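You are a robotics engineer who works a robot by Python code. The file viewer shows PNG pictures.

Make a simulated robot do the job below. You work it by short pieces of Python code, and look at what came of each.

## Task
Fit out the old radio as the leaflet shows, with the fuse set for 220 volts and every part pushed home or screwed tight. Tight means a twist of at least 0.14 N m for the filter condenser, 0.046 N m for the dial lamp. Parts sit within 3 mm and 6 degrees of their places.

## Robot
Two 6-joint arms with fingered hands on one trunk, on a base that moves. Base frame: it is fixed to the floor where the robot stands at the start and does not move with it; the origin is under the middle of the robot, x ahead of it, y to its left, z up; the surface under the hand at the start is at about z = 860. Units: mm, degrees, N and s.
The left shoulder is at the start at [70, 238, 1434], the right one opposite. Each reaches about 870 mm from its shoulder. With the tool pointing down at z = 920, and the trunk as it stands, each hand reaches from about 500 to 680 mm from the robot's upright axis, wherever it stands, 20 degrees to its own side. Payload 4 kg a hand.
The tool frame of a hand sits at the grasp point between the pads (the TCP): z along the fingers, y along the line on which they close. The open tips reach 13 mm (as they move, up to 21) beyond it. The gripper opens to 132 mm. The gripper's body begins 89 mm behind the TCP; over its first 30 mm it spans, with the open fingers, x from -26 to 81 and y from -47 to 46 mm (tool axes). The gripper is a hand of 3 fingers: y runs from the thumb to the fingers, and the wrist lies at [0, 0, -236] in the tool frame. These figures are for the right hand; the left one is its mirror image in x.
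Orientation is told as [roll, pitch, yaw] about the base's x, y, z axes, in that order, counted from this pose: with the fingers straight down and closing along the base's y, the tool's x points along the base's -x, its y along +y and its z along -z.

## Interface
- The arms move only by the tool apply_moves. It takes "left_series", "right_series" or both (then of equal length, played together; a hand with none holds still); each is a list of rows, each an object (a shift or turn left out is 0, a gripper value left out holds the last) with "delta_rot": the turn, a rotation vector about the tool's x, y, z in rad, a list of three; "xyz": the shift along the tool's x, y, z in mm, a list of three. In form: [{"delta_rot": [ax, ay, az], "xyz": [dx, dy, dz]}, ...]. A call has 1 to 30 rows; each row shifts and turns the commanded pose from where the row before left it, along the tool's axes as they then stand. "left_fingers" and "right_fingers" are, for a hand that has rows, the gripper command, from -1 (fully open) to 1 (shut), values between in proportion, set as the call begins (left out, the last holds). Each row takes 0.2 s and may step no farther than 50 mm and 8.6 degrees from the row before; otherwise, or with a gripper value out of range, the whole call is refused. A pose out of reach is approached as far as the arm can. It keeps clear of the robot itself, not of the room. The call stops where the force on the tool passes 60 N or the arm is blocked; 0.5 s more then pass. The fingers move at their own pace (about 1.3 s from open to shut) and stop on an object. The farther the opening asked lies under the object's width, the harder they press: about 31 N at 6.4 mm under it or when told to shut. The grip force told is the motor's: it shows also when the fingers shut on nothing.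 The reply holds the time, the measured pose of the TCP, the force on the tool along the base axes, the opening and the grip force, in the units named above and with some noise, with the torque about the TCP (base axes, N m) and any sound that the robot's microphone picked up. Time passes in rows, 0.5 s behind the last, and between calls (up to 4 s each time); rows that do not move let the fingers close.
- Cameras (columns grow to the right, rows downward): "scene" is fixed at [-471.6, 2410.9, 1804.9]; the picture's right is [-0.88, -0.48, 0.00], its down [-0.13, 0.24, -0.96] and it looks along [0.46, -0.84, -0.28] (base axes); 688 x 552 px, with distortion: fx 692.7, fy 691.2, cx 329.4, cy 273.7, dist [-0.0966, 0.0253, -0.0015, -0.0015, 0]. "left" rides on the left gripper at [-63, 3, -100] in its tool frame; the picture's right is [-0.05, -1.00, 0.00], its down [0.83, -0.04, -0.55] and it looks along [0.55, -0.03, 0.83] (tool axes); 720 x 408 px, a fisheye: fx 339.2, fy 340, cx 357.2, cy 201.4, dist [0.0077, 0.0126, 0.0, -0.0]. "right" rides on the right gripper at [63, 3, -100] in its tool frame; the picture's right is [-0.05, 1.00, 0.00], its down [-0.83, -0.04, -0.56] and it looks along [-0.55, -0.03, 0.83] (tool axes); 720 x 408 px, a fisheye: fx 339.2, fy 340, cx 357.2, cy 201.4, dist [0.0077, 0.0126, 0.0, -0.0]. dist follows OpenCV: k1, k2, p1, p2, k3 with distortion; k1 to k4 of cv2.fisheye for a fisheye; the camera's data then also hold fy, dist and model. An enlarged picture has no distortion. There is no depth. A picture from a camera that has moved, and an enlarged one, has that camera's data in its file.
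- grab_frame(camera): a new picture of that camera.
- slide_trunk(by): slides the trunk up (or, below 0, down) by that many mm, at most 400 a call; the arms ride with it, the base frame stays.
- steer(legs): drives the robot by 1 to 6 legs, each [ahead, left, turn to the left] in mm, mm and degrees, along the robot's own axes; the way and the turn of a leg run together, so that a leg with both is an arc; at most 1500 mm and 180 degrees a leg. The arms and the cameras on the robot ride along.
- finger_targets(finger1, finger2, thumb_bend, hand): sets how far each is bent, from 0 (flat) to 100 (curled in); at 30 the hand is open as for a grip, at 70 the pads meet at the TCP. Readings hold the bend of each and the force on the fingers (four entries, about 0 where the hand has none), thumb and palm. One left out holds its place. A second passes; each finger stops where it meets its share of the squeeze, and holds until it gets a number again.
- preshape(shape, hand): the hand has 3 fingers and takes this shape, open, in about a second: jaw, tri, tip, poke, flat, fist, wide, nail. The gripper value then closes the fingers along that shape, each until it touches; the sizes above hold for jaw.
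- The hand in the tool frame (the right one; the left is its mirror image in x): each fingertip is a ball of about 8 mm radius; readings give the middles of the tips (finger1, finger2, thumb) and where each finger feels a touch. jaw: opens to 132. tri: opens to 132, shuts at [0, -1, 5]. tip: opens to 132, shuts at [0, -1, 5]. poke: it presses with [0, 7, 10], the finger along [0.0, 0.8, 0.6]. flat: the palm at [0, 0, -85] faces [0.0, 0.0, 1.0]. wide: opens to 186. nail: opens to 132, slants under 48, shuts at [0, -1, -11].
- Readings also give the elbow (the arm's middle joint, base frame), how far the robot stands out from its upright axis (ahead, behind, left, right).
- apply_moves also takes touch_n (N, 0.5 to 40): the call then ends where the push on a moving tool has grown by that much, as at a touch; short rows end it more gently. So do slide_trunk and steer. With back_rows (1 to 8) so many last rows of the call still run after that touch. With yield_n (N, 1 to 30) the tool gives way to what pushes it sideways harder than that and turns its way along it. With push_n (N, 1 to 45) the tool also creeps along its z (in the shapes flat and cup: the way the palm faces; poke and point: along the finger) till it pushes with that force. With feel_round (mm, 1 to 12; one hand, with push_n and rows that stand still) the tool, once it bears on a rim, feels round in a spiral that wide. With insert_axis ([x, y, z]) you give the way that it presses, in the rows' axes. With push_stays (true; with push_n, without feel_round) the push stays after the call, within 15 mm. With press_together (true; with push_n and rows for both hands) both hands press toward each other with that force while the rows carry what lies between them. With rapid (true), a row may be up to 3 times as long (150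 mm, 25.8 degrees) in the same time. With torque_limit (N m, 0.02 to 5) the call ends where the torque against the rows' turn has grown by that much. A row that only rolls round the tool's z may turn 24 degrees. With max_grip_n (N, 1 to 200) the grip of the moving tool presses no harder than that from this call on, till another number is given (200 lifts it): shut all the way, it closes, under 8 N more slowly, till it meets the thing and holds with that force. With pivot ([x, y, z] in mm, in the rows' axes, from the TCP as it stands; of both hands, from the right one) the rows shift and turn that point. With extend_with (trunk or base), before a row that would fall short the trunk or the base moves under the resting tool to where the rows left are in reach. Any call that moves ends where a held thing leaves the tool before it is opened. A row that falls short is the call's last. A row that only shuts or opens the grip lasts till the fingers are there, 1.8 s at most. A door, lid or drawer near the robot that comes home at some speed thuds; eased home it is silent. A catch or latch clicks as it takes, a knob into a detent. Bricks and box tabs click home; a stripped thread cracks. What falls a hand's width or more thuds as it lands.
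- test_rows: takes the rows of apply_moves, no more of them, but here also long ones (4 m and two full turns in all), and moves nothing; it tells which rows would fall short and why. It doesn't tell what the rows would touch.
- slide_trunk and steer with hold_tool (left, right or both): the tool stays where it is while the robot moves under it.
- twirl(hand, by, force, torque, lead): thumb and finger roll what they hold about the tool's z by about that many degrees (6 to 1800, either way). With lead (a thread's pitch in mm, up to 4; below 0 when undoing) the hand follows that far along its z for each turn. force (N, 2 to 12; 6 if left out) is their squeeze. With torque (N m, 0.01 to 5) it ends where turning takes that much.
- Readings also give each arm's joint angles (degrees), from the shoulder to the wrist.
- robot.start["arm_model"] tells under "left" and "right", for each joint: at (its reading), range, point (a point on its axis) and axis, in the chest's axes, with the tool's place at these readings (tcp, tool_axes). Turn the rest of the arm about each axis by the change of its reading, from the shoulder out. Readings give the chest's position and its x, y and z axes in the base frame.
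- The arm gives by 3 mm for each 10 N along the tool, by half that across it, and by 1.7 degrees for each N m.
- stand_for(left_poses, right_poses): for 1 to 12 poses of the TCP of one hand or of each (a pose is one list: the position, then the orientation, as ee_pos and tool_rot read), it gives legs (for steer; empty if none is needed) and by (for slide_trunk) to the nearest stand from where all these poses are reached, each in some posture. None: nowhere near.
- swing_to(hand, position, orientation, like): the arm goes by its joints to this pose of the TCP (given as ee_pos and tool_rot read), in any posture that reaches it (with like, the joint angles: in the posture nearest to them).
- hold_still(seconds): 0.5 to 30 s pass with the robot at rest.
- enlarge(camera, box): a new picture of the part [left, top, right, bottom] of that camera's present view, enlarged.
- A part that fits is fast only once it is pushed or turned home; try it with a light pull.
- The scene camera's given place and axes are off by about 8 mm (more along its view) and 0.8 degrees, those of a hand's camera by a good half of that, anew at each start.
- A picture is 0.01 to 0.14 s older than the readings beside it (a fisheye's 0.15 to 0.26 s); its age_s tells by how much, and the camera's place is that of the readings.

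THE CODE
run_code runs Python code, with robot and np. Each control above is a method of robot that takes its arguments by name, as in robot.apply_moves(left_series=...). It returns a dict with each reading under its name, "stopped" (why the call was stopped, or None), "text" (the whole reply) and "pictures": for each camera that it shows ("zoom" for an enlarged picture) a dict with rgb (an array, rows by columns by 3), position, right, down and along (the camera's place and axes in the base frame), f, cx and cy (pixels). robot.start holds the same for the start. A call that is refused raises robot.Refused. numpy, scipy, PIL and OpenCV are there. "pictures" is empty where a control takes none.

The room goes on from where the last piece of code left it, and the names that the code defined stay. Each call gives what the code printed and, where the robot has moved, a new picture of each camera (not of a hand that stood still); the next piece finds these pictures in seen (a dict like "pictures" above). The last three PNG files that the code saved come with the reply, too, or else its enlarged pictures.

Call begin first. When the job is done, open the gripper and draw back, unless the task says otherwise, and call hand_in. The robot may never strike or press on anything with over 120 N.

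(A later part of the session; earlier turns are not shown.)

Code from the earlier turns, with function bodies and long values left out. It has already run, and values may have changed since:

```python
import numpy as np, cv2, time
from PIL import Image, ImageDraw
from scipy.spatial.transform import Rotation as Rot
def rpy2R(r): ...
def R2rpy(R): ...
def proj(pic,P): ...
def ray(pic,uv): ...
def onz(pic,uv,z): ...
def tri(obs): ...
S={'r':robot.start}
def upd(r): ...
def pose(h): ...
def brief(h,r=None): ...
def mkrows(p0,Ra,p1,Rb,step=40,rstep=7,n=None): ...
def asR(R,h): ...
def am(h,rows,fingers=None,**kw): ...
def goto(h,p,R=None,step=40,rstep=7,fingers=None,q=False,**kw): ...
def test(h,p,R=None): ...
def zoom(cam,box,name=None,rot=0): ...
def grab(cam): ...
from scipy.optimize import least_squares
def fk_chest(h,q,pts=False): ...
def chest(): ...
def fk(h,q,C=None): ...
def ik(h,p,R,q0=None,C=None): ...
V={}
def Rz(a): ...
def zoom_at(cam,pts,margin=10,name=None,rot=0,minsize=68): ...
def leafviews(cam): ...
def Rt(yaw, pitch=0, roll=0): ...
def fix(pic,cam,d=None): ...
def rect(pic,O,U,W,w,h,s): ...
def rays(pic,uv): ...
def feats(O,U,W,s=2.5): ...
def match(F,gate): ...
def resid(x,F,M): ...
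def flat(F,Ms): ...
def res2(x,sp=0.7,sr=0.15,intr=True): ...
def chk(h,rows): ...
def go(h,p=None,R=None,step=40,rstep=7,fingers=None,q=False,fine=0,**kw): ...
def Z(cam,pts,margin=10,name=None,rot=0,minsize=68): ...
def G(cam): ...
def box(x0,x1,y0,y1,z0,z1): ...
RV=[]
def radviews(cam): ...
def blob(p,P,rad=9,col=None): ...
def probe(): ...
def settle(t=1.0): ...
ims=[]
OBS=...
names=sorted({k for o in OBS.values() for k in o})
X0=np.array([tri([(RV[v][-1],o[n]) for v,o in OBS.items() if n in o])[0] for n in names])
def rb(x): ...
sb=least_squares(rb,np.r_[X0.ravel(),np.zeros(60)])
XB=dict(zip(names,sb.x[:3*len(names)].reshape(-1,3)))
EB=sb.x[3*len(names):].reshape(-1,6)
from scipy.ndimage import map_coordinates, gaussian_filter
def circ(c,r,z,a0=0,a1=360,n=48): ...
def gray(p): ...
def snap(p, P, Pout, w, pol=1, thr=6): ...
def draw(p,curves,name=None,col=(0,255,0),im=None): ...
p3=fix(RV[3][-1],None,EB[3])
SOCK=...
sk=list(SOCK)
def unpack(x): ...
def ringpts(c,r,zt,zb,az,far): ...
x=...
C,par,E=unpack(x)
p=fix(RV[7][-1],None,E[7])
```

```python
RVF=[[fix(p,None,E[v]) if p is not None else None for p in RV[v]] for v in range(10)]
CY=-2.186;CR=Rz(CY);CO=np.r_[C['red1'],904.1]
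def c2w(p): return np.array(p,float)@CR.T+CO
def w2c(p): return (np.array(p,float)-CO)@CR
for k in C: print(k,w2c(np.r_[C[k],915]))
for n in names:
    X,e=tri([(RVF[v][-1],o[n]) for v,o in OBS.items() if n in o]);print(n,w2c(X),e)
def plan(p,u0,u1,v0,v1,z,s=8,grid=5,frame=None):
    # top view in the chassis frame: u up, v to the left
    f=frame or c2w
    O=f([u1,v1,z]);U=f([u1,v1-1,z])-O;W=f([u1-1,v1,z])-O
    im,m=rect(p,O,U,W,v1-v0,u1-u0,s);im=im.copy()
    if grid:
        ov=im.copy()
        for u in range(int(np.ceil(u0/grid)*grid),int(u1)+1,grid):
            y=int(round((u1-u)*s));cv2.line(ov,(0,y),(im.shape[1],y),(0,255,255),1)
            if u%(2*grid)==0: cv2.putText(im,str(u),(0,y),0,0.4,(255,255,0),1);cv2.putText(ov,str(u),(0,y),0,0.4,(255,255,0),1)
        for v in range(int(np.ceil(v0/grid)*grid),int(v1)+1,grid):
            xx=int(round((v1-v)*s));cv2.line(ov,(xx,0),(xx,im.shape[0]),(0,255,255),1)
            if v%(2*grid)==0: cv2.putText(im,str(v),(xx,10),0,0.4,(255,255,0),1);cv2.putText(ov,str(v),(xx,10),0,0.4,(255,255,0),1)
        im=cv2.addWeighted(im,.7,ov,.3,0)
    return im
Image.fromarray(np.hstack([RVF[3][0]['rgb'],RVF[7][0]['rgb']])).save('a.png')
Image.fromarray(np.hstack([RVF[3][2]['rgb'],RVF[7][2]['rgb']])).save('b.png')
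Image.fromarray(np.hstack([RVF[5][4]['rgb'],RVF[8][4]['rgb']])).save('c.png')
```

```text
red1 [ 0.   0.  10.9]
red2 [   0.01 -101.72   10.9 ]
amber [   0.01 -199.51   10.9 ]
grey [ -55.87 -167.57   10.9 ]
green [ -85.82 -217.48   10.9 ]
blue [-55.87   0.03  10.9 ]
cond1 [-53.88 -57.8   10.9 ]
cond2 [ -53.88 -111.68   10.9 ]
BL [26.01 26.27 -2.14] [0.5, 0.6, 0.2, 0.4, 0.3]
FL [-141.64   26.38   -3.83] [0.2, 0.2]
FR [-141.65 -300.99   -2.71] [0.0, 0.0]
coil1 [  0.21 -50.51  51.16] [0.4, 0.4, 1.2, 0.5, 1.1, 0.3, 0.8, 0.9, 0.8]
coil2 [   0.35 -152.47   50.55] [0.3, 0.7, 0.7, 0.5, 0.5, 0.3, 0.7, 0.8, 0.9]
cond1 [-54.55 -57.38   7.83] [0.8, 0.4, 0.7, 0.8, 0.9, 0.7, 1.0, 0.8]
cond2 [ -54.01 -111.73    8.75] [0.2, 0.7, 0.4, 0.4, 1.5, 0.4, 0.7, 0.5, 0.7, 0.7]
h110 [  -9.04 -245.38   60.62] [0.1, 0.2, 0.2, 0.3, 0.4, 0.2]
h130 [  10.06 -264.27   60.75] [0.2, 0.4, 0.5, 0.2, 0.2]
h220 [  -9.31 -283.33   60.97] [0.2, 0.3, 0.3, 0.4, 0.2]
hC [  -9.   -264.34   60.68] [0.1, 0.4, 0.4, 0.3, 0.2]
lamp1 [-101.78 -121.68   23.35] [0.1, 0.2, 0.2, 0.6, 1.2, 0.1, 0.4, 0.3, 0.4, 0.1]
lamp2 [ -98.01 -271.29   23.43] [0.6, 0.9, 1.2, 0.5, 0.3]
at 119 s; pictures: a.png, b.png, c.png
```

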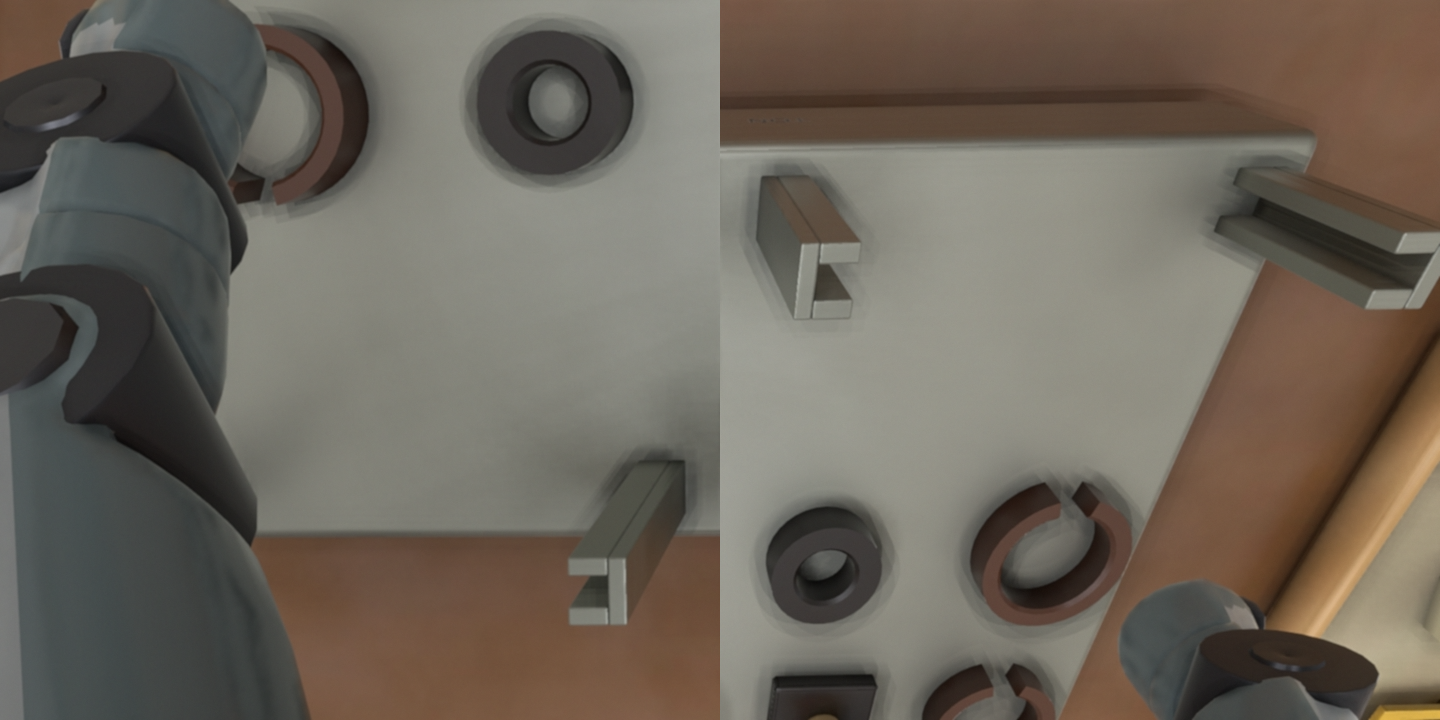

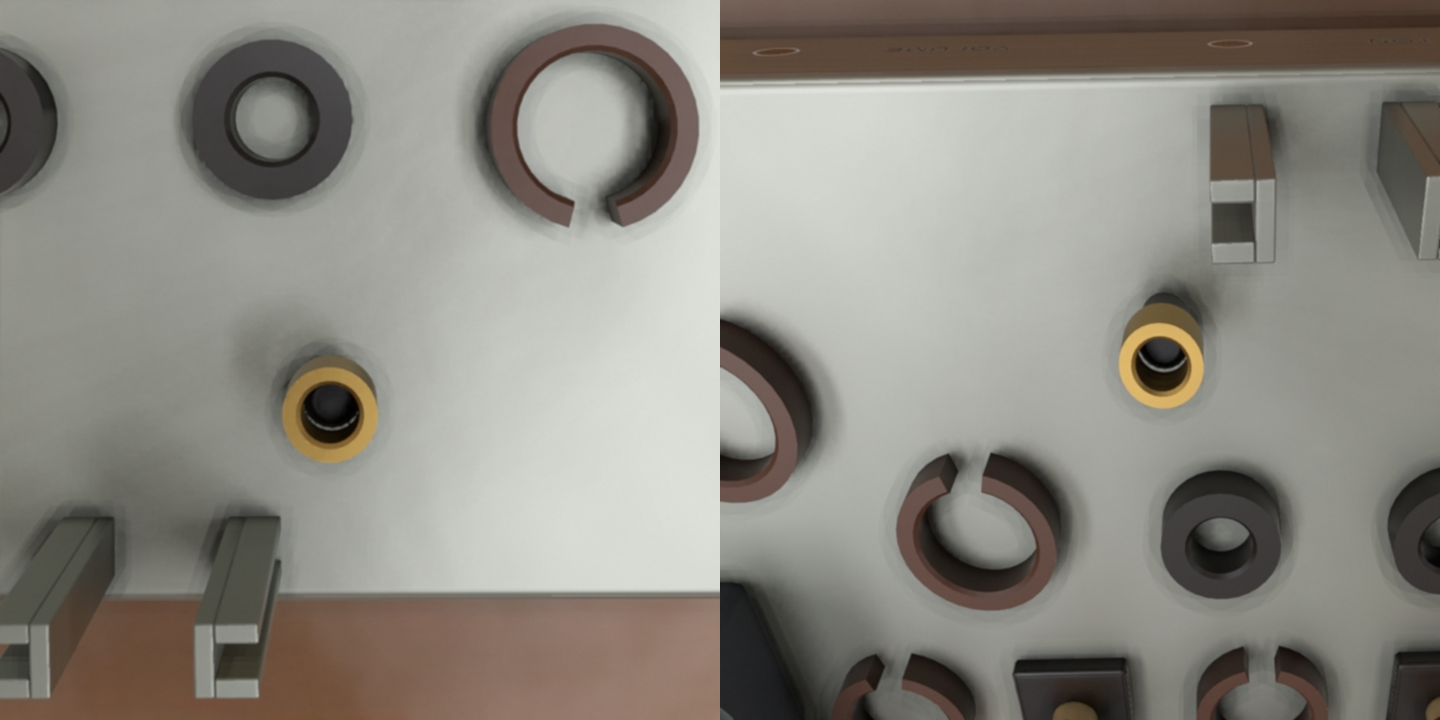

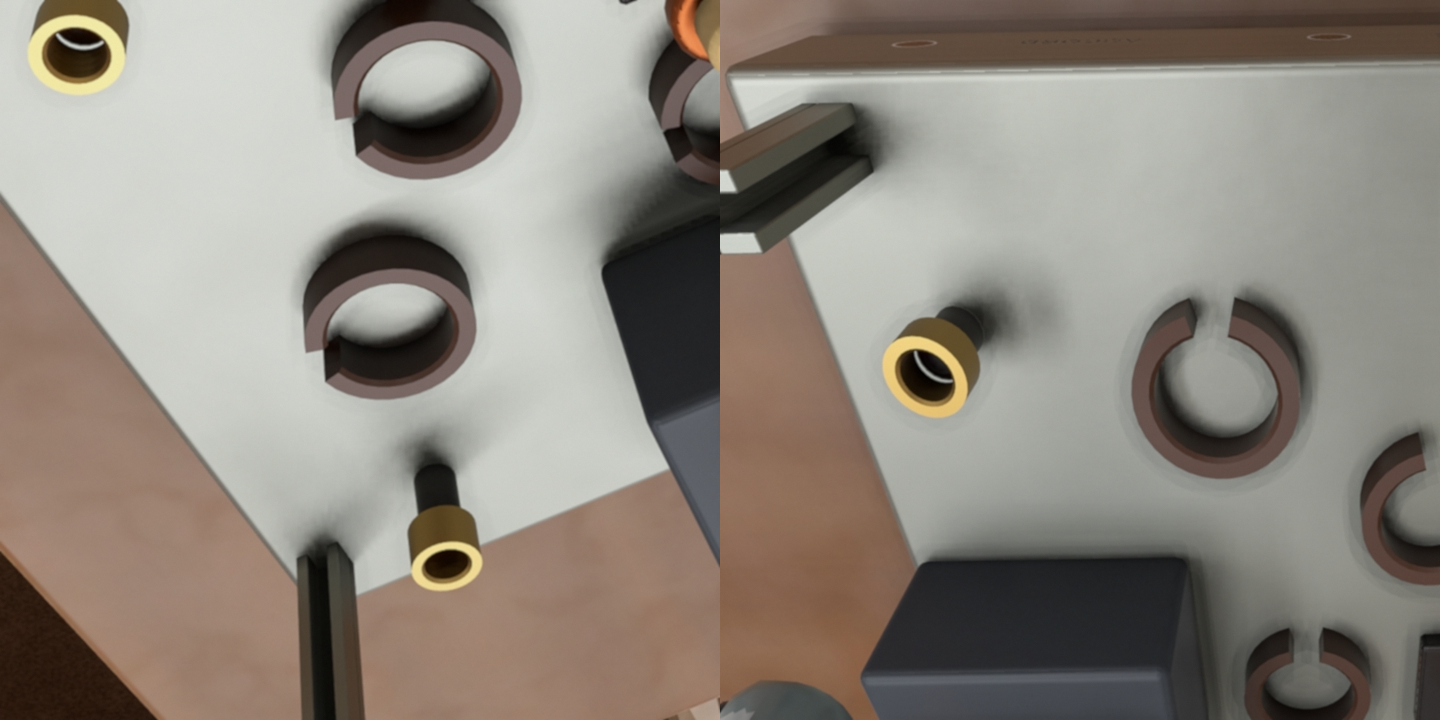

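```python
def T(*o): X,e=tri(o);return w2c(X),e
print('post3 FR',T((RVF[3][2],(259,697)),(RVF[7][2],(490,180))))
print('post3 BL',T((RVF[3][2],(196,626)),(RVF[7][2],(555,262))))
print('post2 FR',T((RVF[3][0],(626,624)),(RVF[7][0],(80,243))))
print('post2 BL',T((RVF[3][0],(569,559)),(RVF[7][0],(131,318))))
print('post1 FR',T((RVF[1][0],(111,707)),(RVF[7][0],(677,252))),T((RVF[1][0],(111,636)),(RVF[7][0],(646,308))))
def onplane(p,uv,P,n):
    o,d=ray(p,uv);return o+d*((P-o)@n)/(d@n)
for p,uv in [(RVF[7][2],(56,51)),(RVF[7][2],(510,43)),(RVF[8][4],(194,43)),(RVF[8][4],(608,37))]:
    print('knob',w2c(onplane(p,uv,c2w([-141.8,0,0]),CR[:,0])))
# lamp holders by edges
def fitcircle(views,c,r,z,far=None,pol=0,ws=(1.5,.8,.6),thr=8,fixr=False):
    x=np.r_[c[0],c[1],z,r]
    for w in ws:
        meas=[]
        for p in views:
            if p is None: continue
            d=p['position'][:2]-x[:2];az=np.degrees(np.arctan2(d[1],d[0]))
            a0,a1=(0,350) if far is None else ((az+100,az+260) if far else (az-80,az+80))
            uv,n,ok,sc=snap(p,circ(x,x[3],x[2],a0,a1,24),circ(x,x[3]+1,x[2],a0,a1,24),w,pol,thr)
            if ok.sum()>10: meas.append((p,a0,a1,uv,n,ok,sc))
        f=lambda x:np.concatenate([(((proj(p,circ(x,x[3],x[2],a0,a1,24))-uv)*n).sum(1)/sc)[ok] for p,a0,a1,uv,n,ok,sc in meas]+[[(x[3]-r)*(10 if fixr else 0.01)]])
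        s=least_squares(f,x,loss='cauchy',f_scale=.2);x=s.x
    return x,len(meas),round(float(np.median(np.abs(s.fun))),3)
allv=[p for v in RVF for p in v[:6]]
for n in ('lamp1','lamp2'):
    x,k,e=fitcircle(allv,XB[n],7.5,XB[n][2],None);print(n,w2c(x[:3]),x[3],k,e)
for n in ('h110','hC','h220','h130'):
    x,k,e=fitcircle(allv,XB[n],2.3,XB[n][2],None,1);print(n,w2c(x[:3]),x[3],k,e)
Image.fromarray(np.hstack([plan(RVF[1][1],-22,22,-75,-25,5,12),plan(RVF[3][3],-22,22,-177,-127,5,12)])).save('a.png')
Image.fromarray(np.hstack([plan(RVF[2][4],-150,-106,-305,-255,49.5,12),plan(RVF[7][2],-150,-106,-115,-65,49.5,12)])).save('b.png')
Image.fromarray(np.hstack([plan(RVF[2][4],-108,-64,-242,-192,10.9,12),plan(RVF[3][2],-76,-32,-137,-87,10.9,12)])).save('c.png')
```

```text
post3 FR (array([-137.05, -111.57,   49.44]), [0.1, 0.1])
post3 BL (array([-126.49, -102.45,   49.94]), [0.2, 0.2])
post2 FR (array([-137.08,  -81.22,   49.51]), [0.1, 0.1])
post2 BL (array([-126.46,  -71.93,   49.88]), [0.2, 0.2])
post1 FR (array([-135.19,   11.02,   52.16]), [0.4, 0.4]) (array([-126.44,   12.01,   49.95]), [0.2, 0.2])
knob [-141.8  -196.05  -29.71]
knob [-141.8  -107.52  -29.55]
knob [-141.8  -276.33  -31.76]
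knob [-141.8  -192.38  -30.22]
lamp1 [-101.79 -121.67   25.83] 7.786489297340862 9 0.024
lamp2 [ -97.88 -270.17   25.64] 6.6789585445930575 6 0.117
h110 [  -9.02 -245.46   60.69] 2.322832927134481 9 0.045
hC [  -8.99 -264.43   60.68] 2.3237142377947513 8 0.048
h220 [  -9.02 -283.33   60.68] 2.289146479487813 3 0.037
h130 [   9.98 -264.46   60.64] 2.336864103489607 8 0.056
at 119 s; pictures: a.png, b.png, c.png
```

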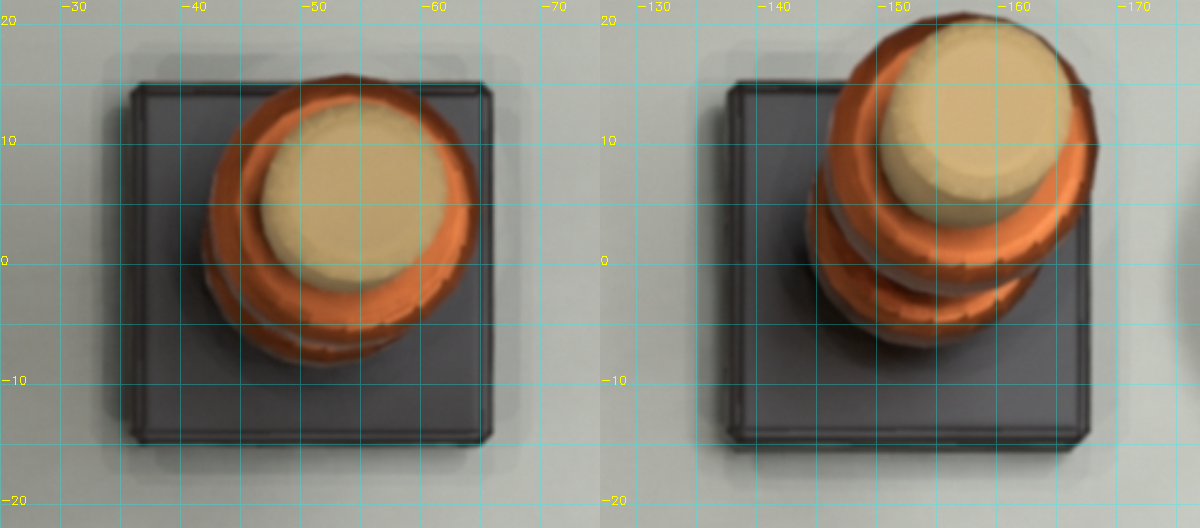

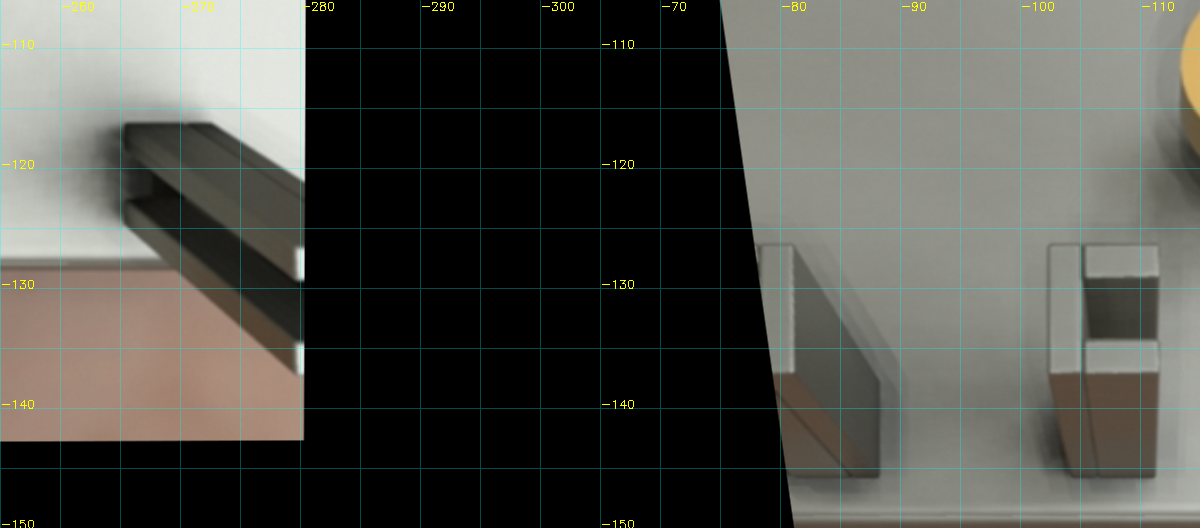

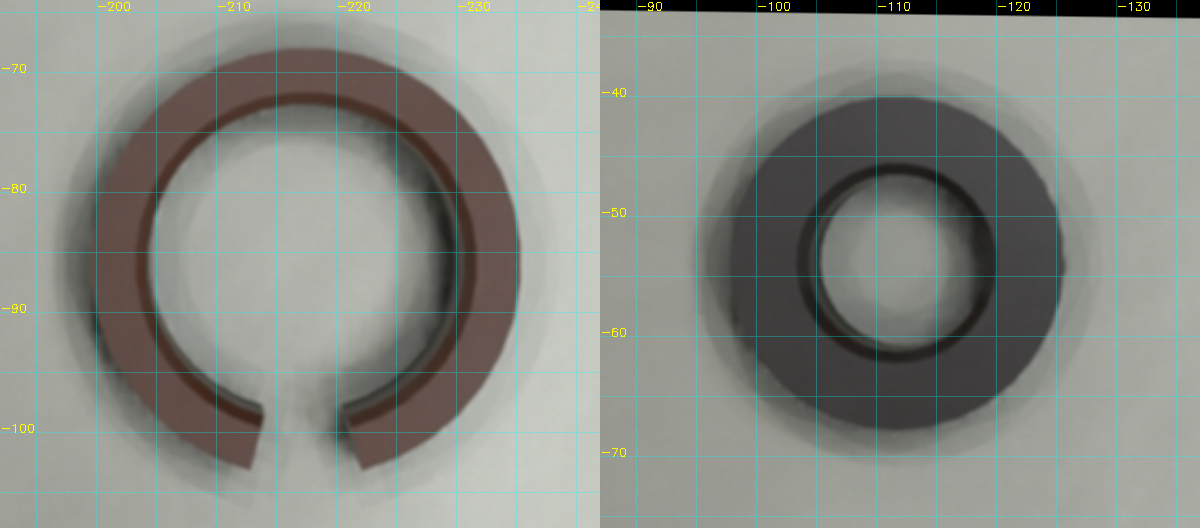

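```python
c0,A0=chest();print(c0,S['r']['trunk travel left (down, up)'],S['r']['right_joint angles'])
print(fk('right',S['r']['right_joint angles'])[0],pose('right')[0])
for dz in (0,50):
  for y in (-100,-240,-400,-550):
    print('trunk',dz,'y',y)
    for z in (890,950,1020,1090):
        s_=''
        for x in range(380,740,30):
            q,e=ik('right',np.array([x,y,z]),Rt(-90),q0=[20,5,0,90,0,-105,0],C=(c0+[0,0,dz],A0));s_+=(' %d'%x if e<1 else ' ...')
        print('   ',z,s_)
```

```text
[   3.4  -20.8 1436.4] [-880.0, 60.0] [16.7, 42.3, 0.0, 88.1, 41.4, -92.9, -146.4]
[ 526.52 -483.54 1047.33] [ 528.6 -499.4 1040.1]
trunk 0 y -100
    890  ... ... 440 470 500 530 560 590 ... ... ... ...
    950  ... ... ... 470 500 530 560 590 620 ... ... ...
    1020  ... ... ... ... ... 530 560 590 620 650 ... ...
    1090  ... ... ... ... ... ... ... 590 620 650 680 ...
trunk 0 y -240
    890  380 410 440 470 500 530 560 590 620 ... ... ...
    950  380 410 440 470 500 530 560 590 620 650 ... ...
    1020  ... ... ... ... ... 530 560 590 620 650 680 ...
    1090  ... ... ... ... ... ... ... ... 620 650 680 ...
trunk 0 y -400
    890  380 410 440 470 500 530 560 590 ... ... ... ...
    950  380 410 440 470 500 530 560 590 620 ... ... ...
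    1020  380 410 440 470 500 530 560 590 620 650 ... ...
    1090  380 410 ... ... ... ... ... 590 620 650 ... ...
trunk 0 y -550
    890  380 410 440 470 500 530 ... ... ... ... ... ...
    950  380 410 440 470 500 530 560 ... ... ... ... ...
    1020  380 410 440 470 500 530 560 590 ... ... ... ...
    1090  ... 410 440 470 500 530 560 590 ... ... ... ...
trunk 50 y -100
    890  380 410 440 470 500 530 560 ... ... ... ... ...
    950  ... ... 440 470 500 530 560 590 ... ... ... ...
    1020  ... ... ... ... 500 530 560 590 620 650 ... ...
    1090  ... ... ... ... ... 530 560 590 620 650 ... ...
trunk 50 y -240
    890  380 410 440 470 500 530 560 590 ... ... ... ...
    950  380 410 440 470 500 530 560 590 620 ... ... ...
    1020  380 410 440 470 500 530 560 590 620 650 ... ...
    1090  ... ... ... ... ... ... 560 590 620 650 680 ...
trunk 50 y -400
    890  380 410 440 470 500 530 560 ... ... ... ... ...
    950  380 410 440 470 500 530 560 590 ... ... ... ...
    1020  380 410 440 470 500 530 560 590 620 ... ... ...
    1090  380 410 440 470 500 530 560 590 620 650 ... ...
trunk 50 y -550
    890  380 410 440 470 ... ... ... ... ... ... ... ...
    950  380 410 440 470 500 530 ... ... ... ... ... ...
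    1020  380 410 440 470 500 530 560 ... ... ... ... ...
    1090  380 410 440 470 500 530 560 590 ... ... ... ...
at 119 s; pictures: none, as the robot has not moved
```

```python
go('right',[560,-400,1080],Rt(-60,-20),q=True)
upd(robot.slide_trunk(by=50));brief('left');print(S['r']['trunk travel left (down, up)'])
TV=[]
def trayviews(cam):
    settle();out=[]
    for y0,y1 in ((320,140),(150,-30),(-20,-200)):
        for x0,x1 in ((385,560),(550,725)):
            try: z=Z(cam,box(x0,x1,y0,y1,870,930),0)
            except Exception as e: z=None
            out.append(z)
    out.append(G(cam));TV.append(out);return out
go('left',[560,220,1080],Rt(0,-33));o=trayviews('left')
Image.fromarray(np.hstack([o[0]['rgb'],o[2]['rgb']])).save('a.png');Image.fromarray(np.hstack([o[1]['rgb'],o[3]['rgb']])).save('b.png')
```

```text
left pos [579.1, 329.4, 1179.4] rot [24.6, 4.2, -99.4] F [-0.1, 0.5, -0.3] M [-0.03, 0.02, 0.02] w 131.9 g 0.1 stop: None
[-930.0, 10.0]
left pos [558.7, 220.4, 1079.9] rot [-0.1, -33.4, 0.0] F [0.1, 0.4, -1.0] M [0.01, -0.01, 0.02] w 131.9 g 0.0 stop: None
   >> left joints allow a turn about the tool's z of: [260.0, -80.0]
at 128 s; pictures: scene, right, left, a.png, b.png
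```

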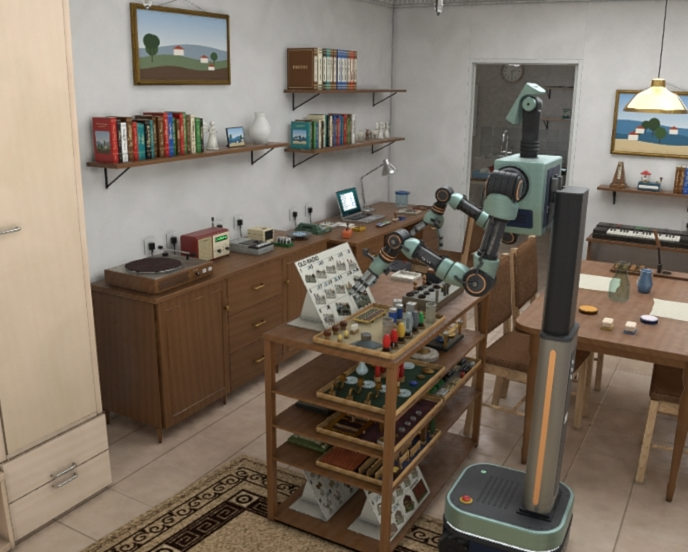

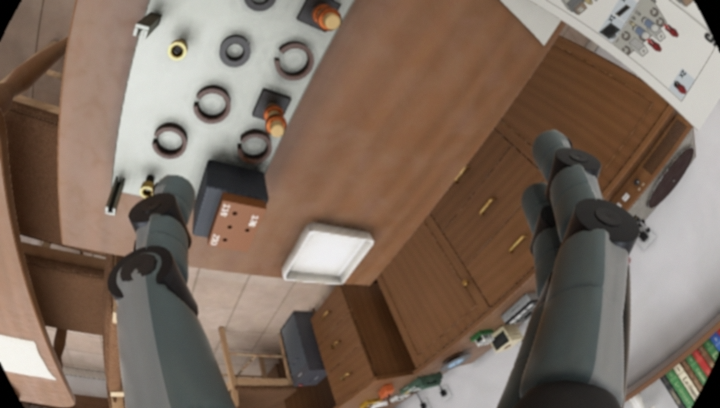

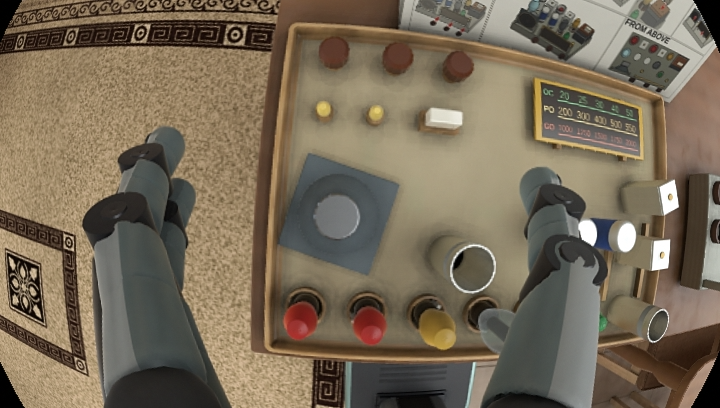

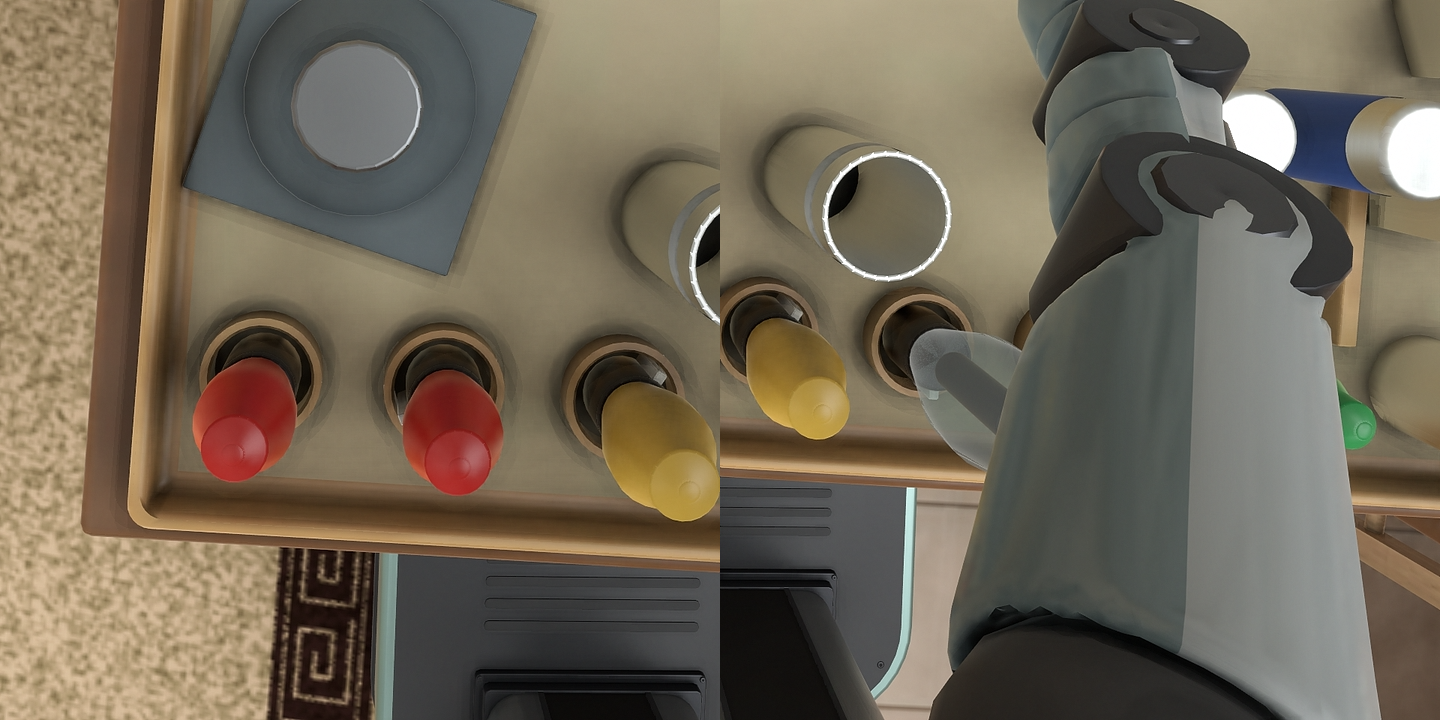

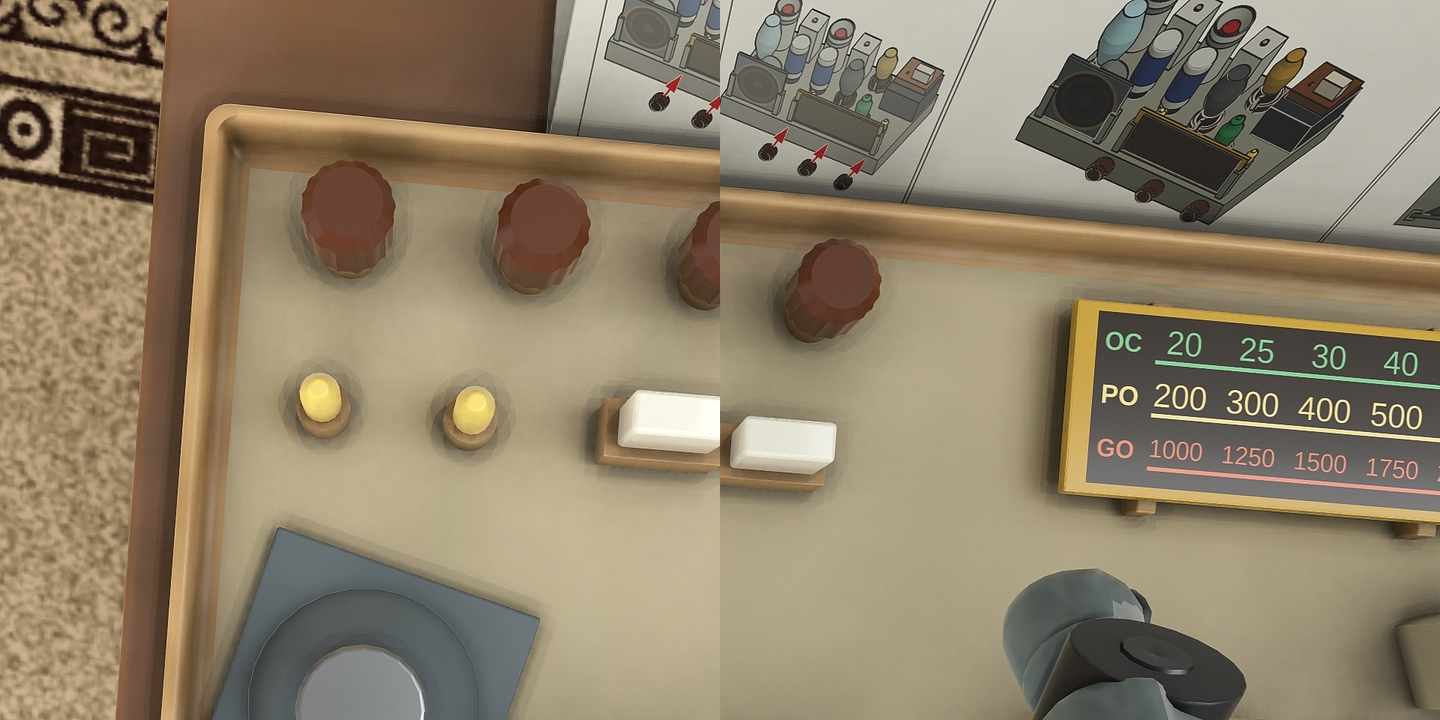

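```python
go('left',[600,90,1090],Rt(-20,-25,-25),q=True);o=trayviews('left');print(S['r']['left_elbow'])
Image.fromarray(np.hstack([o[2]['rgb'],o[4]['rgb']])).save('a.png');Image.fromarray(np.hstack([o[3]['rgb'],o[5]['rgb']])).save('b.png')
```

```text
[204.8, 208.4, 1193.3]
at 131 s; pictures: scene, left, a.png, b.png
```

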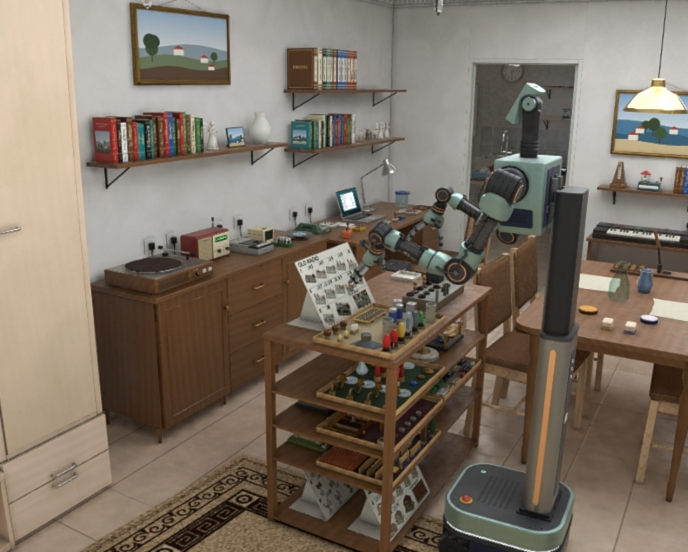

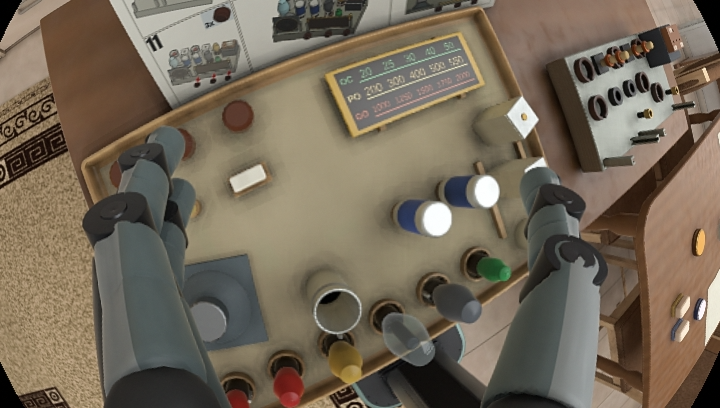

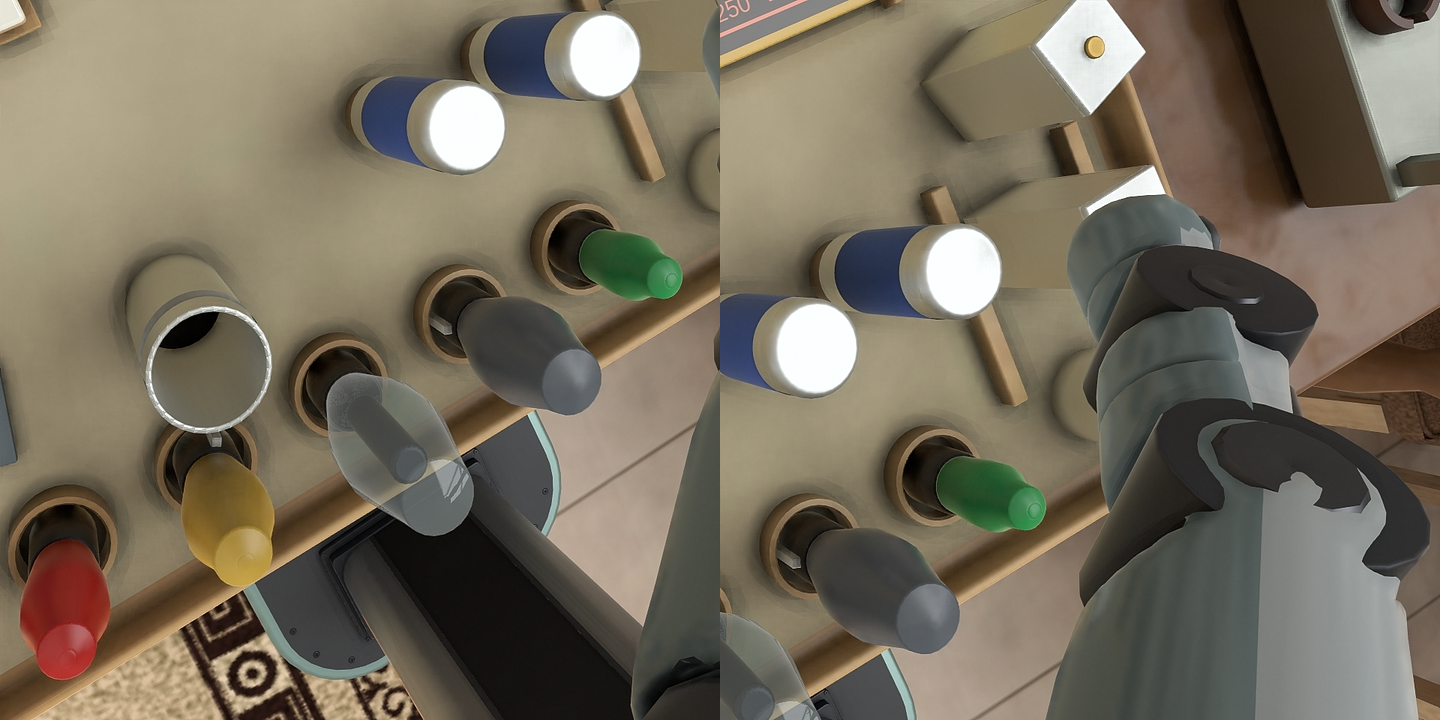

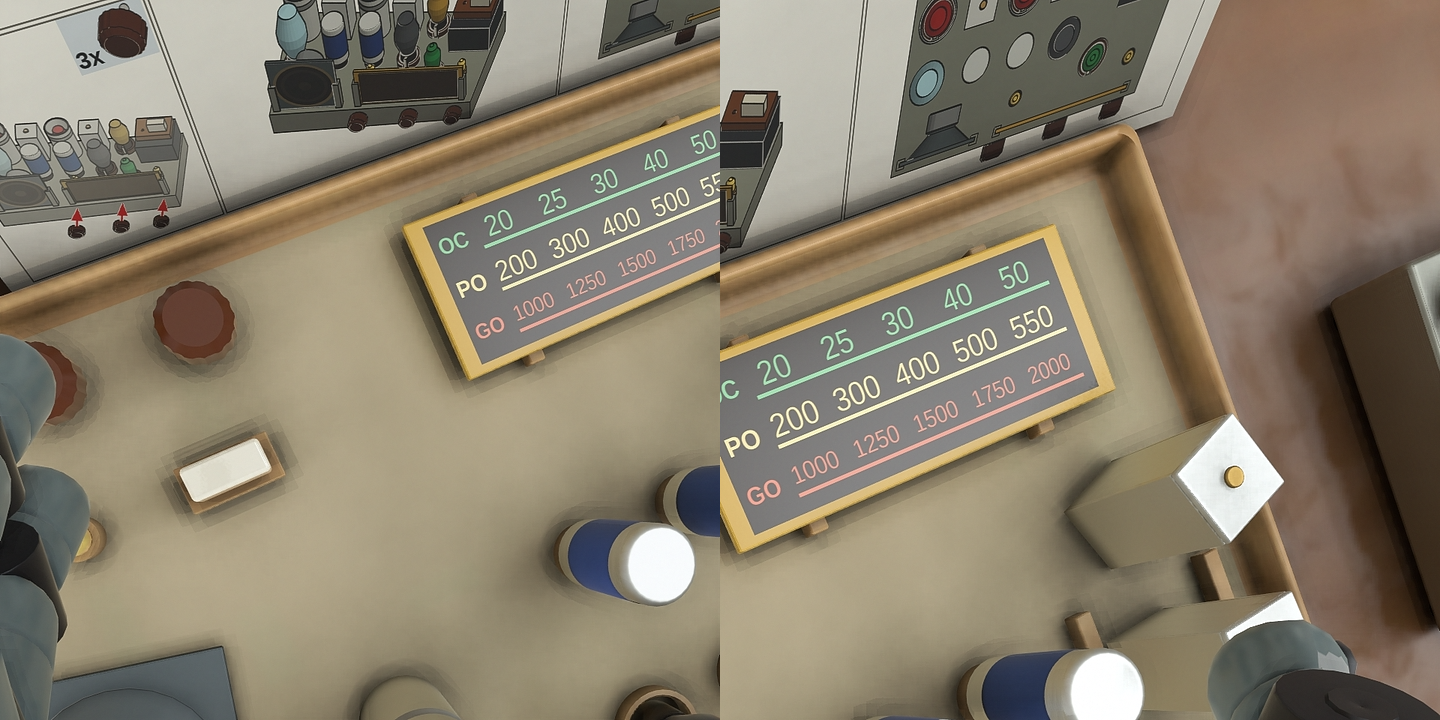

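```python
A_,B_=TV[0],TV[1]
def TT(n,*o): X,e=tri(o);print(n,X,e);return X
TP={}
TP['red_b']=TT('red_b',(A_[0],(458,462)),(B_[2],(66,657)))
TP['amber']=TT('amber',(A_[0],(689,488)),(B_[2],(246,562)))
TP['shield_a']=TT('shield_a',(A_[2],(166,215)),(B_[2],(208,368)))
TP['cond_a']=TT('cond_a',(A_[6],(586,233)),(B_[2],(466,128)))
TP['cond_b']=TT('cond_b',(A_[6],(626,236)),(B_[2],(604,55)))
TP['can_a']=TT('can_a',(A_[6],(670,197)),(B_[4],(375,47)))
TP['knob3']=TT('knob3',(A_[3],(121,272)),(B_[3],(190,318)))
TT('dialBL',(A_[3],(357,300)),(B_[3],(404,227)));TT('dialFL',(A_[3],(343,492)),(B_[3],(470,379)))
TT('dialBR',(A_[6],(641,109)),(B_[5],(335,227)));TT('dialFR',(A_[6],(643,159)),(B_[5],(395,389)))
TP['fuse']=TT('fuse',(A_[3],(66,437)),(B_[3],(225,470)))
TP['green']=TT('green',(A_[2],(641,428)),(B_[2],(671,281)))
TT('spk corner',(A_[1],(540,620)),(B_[3],(224,646)))
go('left',[560,330,1130],Rt(-30,-25,0),q=True)
r=upd(robot.steer(legs=[[0,170,0]]));brief('right');print(r['robot x, y, heading'])
go('right',[540,-90,1070],Rt(-90,-10))
```

```text
red_b [440.43 200.32 933.6 ] [1.2, 1.2]
amber [437.63 137.42 940.19] [0.9, 0.9]
shield_a [499.7  118.92 938.23] [0.5, 0.5]
cond_a [529.98   8.73 948.06] [1.4, 1.4]
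cond_b [526.49 -51.16 944.36] [1.2, 1.2]
can_a [ 569.18 -142.49  932.51] [0.8, 0.8]
knob3 [691.01 118.79 899.65] [1.2, 1.2]
dialBL [697.24  18.98 872.96] [1.0, 1.0]
dialFL [624.97  22.13 873.69] [0.6, 0.6]
dialBR [ 689.15 -164.02  871.22] [0.4, 0.4]
dialFR [ 618.46 -155.03  877.46] [1.5, 1.5]
fuse [634.59 134.44 895.63] [1.4, 1.4]
green [430.19 -49.33 928.58] [1.0, 1.0]
spk corner [568.88 171.65 862.74] [0.9, 0.9]
right pos [558.0, -230.1, 1129.8] rot [17.4, -10.2, -61.8] F [-0.9, -0.1, 1.1] M [0.04, 0.02, 0.0] w 132.0 g 0.0 stop: None
[2.6, 169.8, -0.3]
right pos [540.2, -91.2, 1070.7] rot [10.0, 0.1, -89.9] F [-0.4, 0.4, 0.1] M [-0.02, 0.05, 0.0] w 132.0 g 0.0 stop: None
   >> right joints allow a turn about the tool's z of: [170.0, -170.0]
at 137 s; pictures: scene, right, left
```

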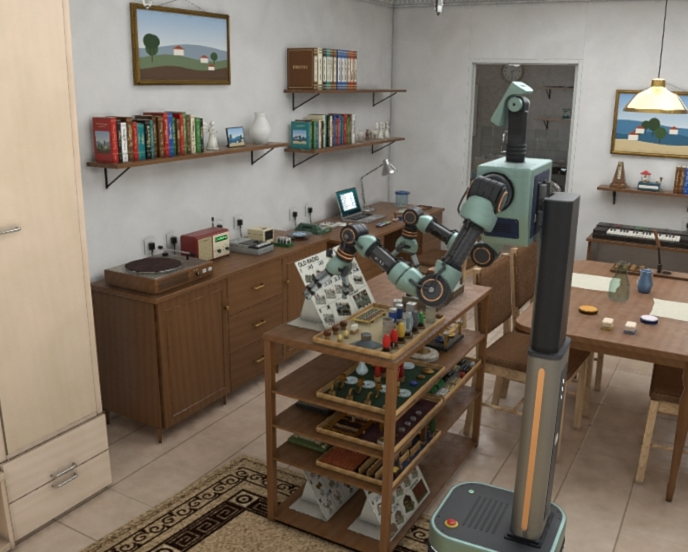

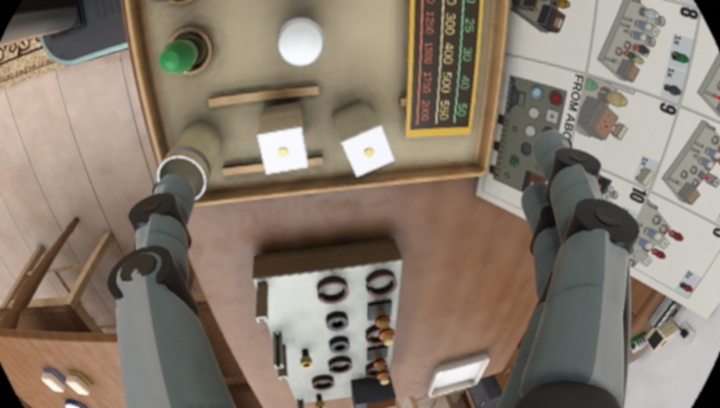

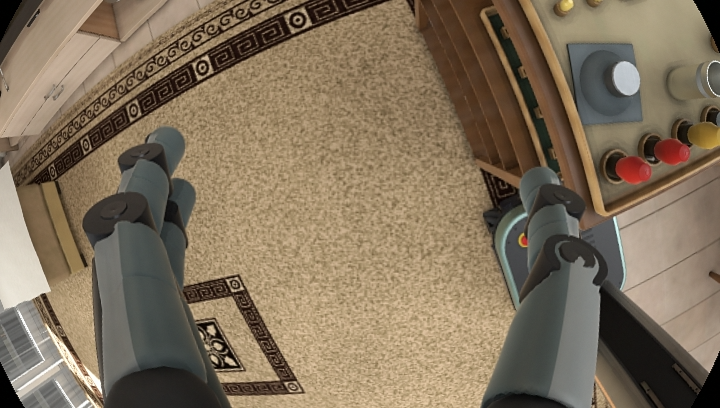

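```python
CM={k:w2c(np.r_[C[k],915])[:2] for k in C}
CM['lamp1']=np.array([-101.8,-121.67]);CM['lamp2']=np.array([-97.85,-271.3])
CM['coil1']=np.array([0,-50.86]);CM['coil2']=np.array([0,-152.6])
CH={'x':np.zeros(6)}   # chassis pose offset (tx,ty,tz,rx,ry,rz) about its middle
CMID=np.array([-58.,-137,10])
def cw(p,x=None):
    x=CH['x'] if x is None else x
    return c2w((np.array(p,float)-CMID)@Rot.from_rotvec(np.radians(x[3:])).as_matrix().T+CMID+x[:3])
def wc(p,x=None):
    x=CH['x'] if x is None else x
    return (w2c(p)-CMID-x[:3])@Rot.from_rotvec(np.radians(x[3:])).as_matrix()+CMID
def features(camc,skip=()):
    out=[]
    def az(k): d=camc[:2]-CM[k];return np.degrees(np.arctan2(d[1],d[0]))
    for k in sk:
        if k in skip: continue
        r=13.92 if k[0]=='c' else 17.91
        for far in (0,1): out.append((k,ringpts(CM[k],r,10.8,0,az(k),far),ringpts(CM[k],r+1,10.8,0,az(k),far),1))
    for k in ('lamp1','lamp2'):
        if k in skip: continue
        out.append((k,circ(CM[k],7.79,25.8,az(k)+110,az(k)+250,16),circ(CM[k],8.79,25.8,az(k)+110,az(k)+250,16),0))
    for k,c in dict(h110=(-9,-245.46),hC=(-9,-264.43),h220=(-9,-283.35),h130=(10,-264.45)).items():
        if k not in skip: out.append((k,circ(c,2.32,60.68,0,340,16),circ(c,3.32,60.68,0,340,16),1))
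    def line(a,b,o,name,pol,n=10):
        P=np.linspace(a,b,n);out.append((name,P,P+o,pol))
    for k,(v0,v1) in dict(p1=(12,21),p2=(-81.2,-72),p3=(-111.5,-102.4),p4=(-288.4,-279.4)).items():
        if k in skip: continue
        line([-137.05,v0+1,49.8],[-137.05,v1-1,49.8],[-1,0,0],k,-1,8);line([-126.45,v0+1,49.8],[-126.45,v1-1,49.8],[1,0,0],k,-1,8)
        vv,sg=(v1,1) if k in('p1','p3') else (v0,-1)
        line([-136,vv,49.8],[-127.5,vv,49.8],[0,sg,0],k,-1,8)
    return out
def locate(pics,skip=(),ws=(3,1.5,.8),x0=None,name=None,q=False):
    pics=[p for p in pics if p is not None];x=(CH['x'] if x0 is None else np.array(x0,float)).copy();xp=x.copy();xp[3:5]=0
    for w in ws:
        meas=[]
        for p in pics:
            for k,P,Po,pol in features(wc(p['position'],x),skip):
                uv,n,ok,sc=snap(p,cw(P,x),cw(Po,x),w,pol,9)
                if ok.sum()>=max(5,.4*len(ok)): meas.append((p,k,P[ok],uv[ok],n[ok],sc))
        f=lambda x:np.r_[np.concatenate([((proj(p,cw(P,x))-uv)*n).sum(1)/sc for p,k,P,uv,n,sc in meas]),(x-xp)*np.array([.03,.03,.1,1,1,.3])]
        for fs in (w/4,w/8):
            s=least_squares(f,x,loss='cauchy',f_scale=fs);x=s.x
    e=np.abs(s.fun[:-6]);good={};i=0
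    for p,k,P,uv,n,sc in meas: good[k]=good.get(k,0)+int((e[i:i+len(P)]<.2).sum());i+=len(P)
    if not q: print('chassis offset',x,'inliers %d/%d'%((e<.2).sum(),len(e)),{k:v for k,v in good.items() if v>6})
    if name: draw(pics[0],[cw(P,x) for k,P,Po,pol in features(wc(pics[0]['position'],x),skip)],name)
    return x
def cbox(u0,u1,v0,v1,z0=0,z1=20): return cw(box(u0,u1,v0,v1,z0,z1))
settle()
x=locate([Z('right',cbox(-140,25,-200,25),0)],name='a.png')
ims=[]
for sh in ('jaw','tri','tip','nail'):
    r=upd(robot.preshape(shape=sh,hand='right'))
    for f in (0.0,0.4,0.8,1.0):
        r=am('right',[{'xyz':[0,0,0]}]*4,f);print(sh,f,r['right_width'],r['right_bend'],r['right_fingertips'])
        if f in(0.4,0.8): ims.append(grab('right')['rgb'][40:,180:540])
    am('right',[{'xyz':[0,0,0]}]*4,0)
Image.fromarray(np.vstack([np.hstack(ims[0::2]),np.hstack(ims[1::2])])).save('b.png')
```

```text
chassis offset [ 0.65  1.37  0.74 -0.09 -0.08 -0.03] inliers 322/347 {'red1': 31, 'red2': 10, 'amber': 10, 'grey': 41, 'green': 46, 'blue': 38, 'cond1': 45, 'cond2': 42, 'p1': 15, 'p2': 24, 'p3': 20}
jaw 0.0 65.6 [50.0, 50.0, 50.0] [[11.6, 40.7, 4.7], [-12.7, 41.7, 4.2], [-0.3, -41.7, 4.0]]
jaw 0.4 40.7 [58.0, 58.0, 58.0] [[12.5, 26.8, 5.3], [-12.3, 26.9, 5.0], [-0.1, -28.4, 4.2]]
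jaw 0.8 13.8 [66.0, 66.0, 66.0] [[12.2, 13.6, 5.4], [-12.6, 13.9, 4.9], [-0.5, -15.4, 3.8]]
jaw 1.0 0.0 [73.0, 73.0, 72.0] [[12.4, 0.4, 2.9], [-12.3, 0.2, 3.6], [0.1, 1.1, -0.6]]
tri 0.0 66.1 [50.0, 50.0, 50.0] [[12.0, 41.7, 5.4], [-12.2, 40.7, 5.2], [-0.4, -41.4, 3.8]]
tri 0.4 38.9 [58.0, 58.0, 58.0] [[11.5, 27.2, 4.8], [-11.7, 27.7, 4.6], [0.3, -28.8, 3.6]]
tri 0.8 12.4 [67.0, 66.0, 66.0] [[12.8, 14.3, 5.2], [-12.3, 13.9, 4.7], [-0.2, -15.2, 4.1]]
tri 1.0 0.1 [74.0, 74.0, 73.0] [[11.2, -1.6, 1.8], [-11.8, 0.5, 2.6], [-0.3, 1.9, -0.5]]
tip 0.0 65.8 [50.0, 50.0, 50.0] [[12.3, 41.0, 4.8], [-12.0, 41.7, 4.0], [-0.8, -41.9, 3.4]]
tip 0.4 40.0 [58.0, 58.0, 58.0] [[11.8, 28.1, 5.2], [-11.6, 28.7, 4.8], [-0.6, -28.7, 3.3]]
tip 0.8 12.7 [66.0, 66.0, 66.0] [[11.7, 14.3, 5.0], [-12.1, 13.5, 4.9], [0.1, -15.8, 3.8]]
tip 1.0 0.0 [74.0, 74.0, 73.0] [[12.0, -0.8, 2.4], [-11.9, -0.9, 1.9], [0.2, 1.3, 0.0]]
nail 0.0 66.4 [51.0, 51.0, 45.0] [[12.7, 40.2, 1.3], [-12.5, 40.3, 1.3], [0.6, -41.1, -0.1]]
nail 0.4 38.2 [62.0, 62.0, 44.0] [[12.7, 27.8, -11.5], [-12.6, 27.9, -10.9], [0.0, -29.7, -12.1]]
nail 0.8 12.4 [71.0, 71.0, 56.0] [[11.7, 14.8, -11.0], [-12.0, 14.2, -11.1], [-0.8, -14.3, -11.6]]
nail 1.0 0.0 [78.0, 78.0, 89.0] [[12.3, 1.9, -13.0], [-12.2, 1.2, -12.6], [0.0, -1.5, -14.8]]
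at 178 s; pictures: scene, right, a.png, b.png
```

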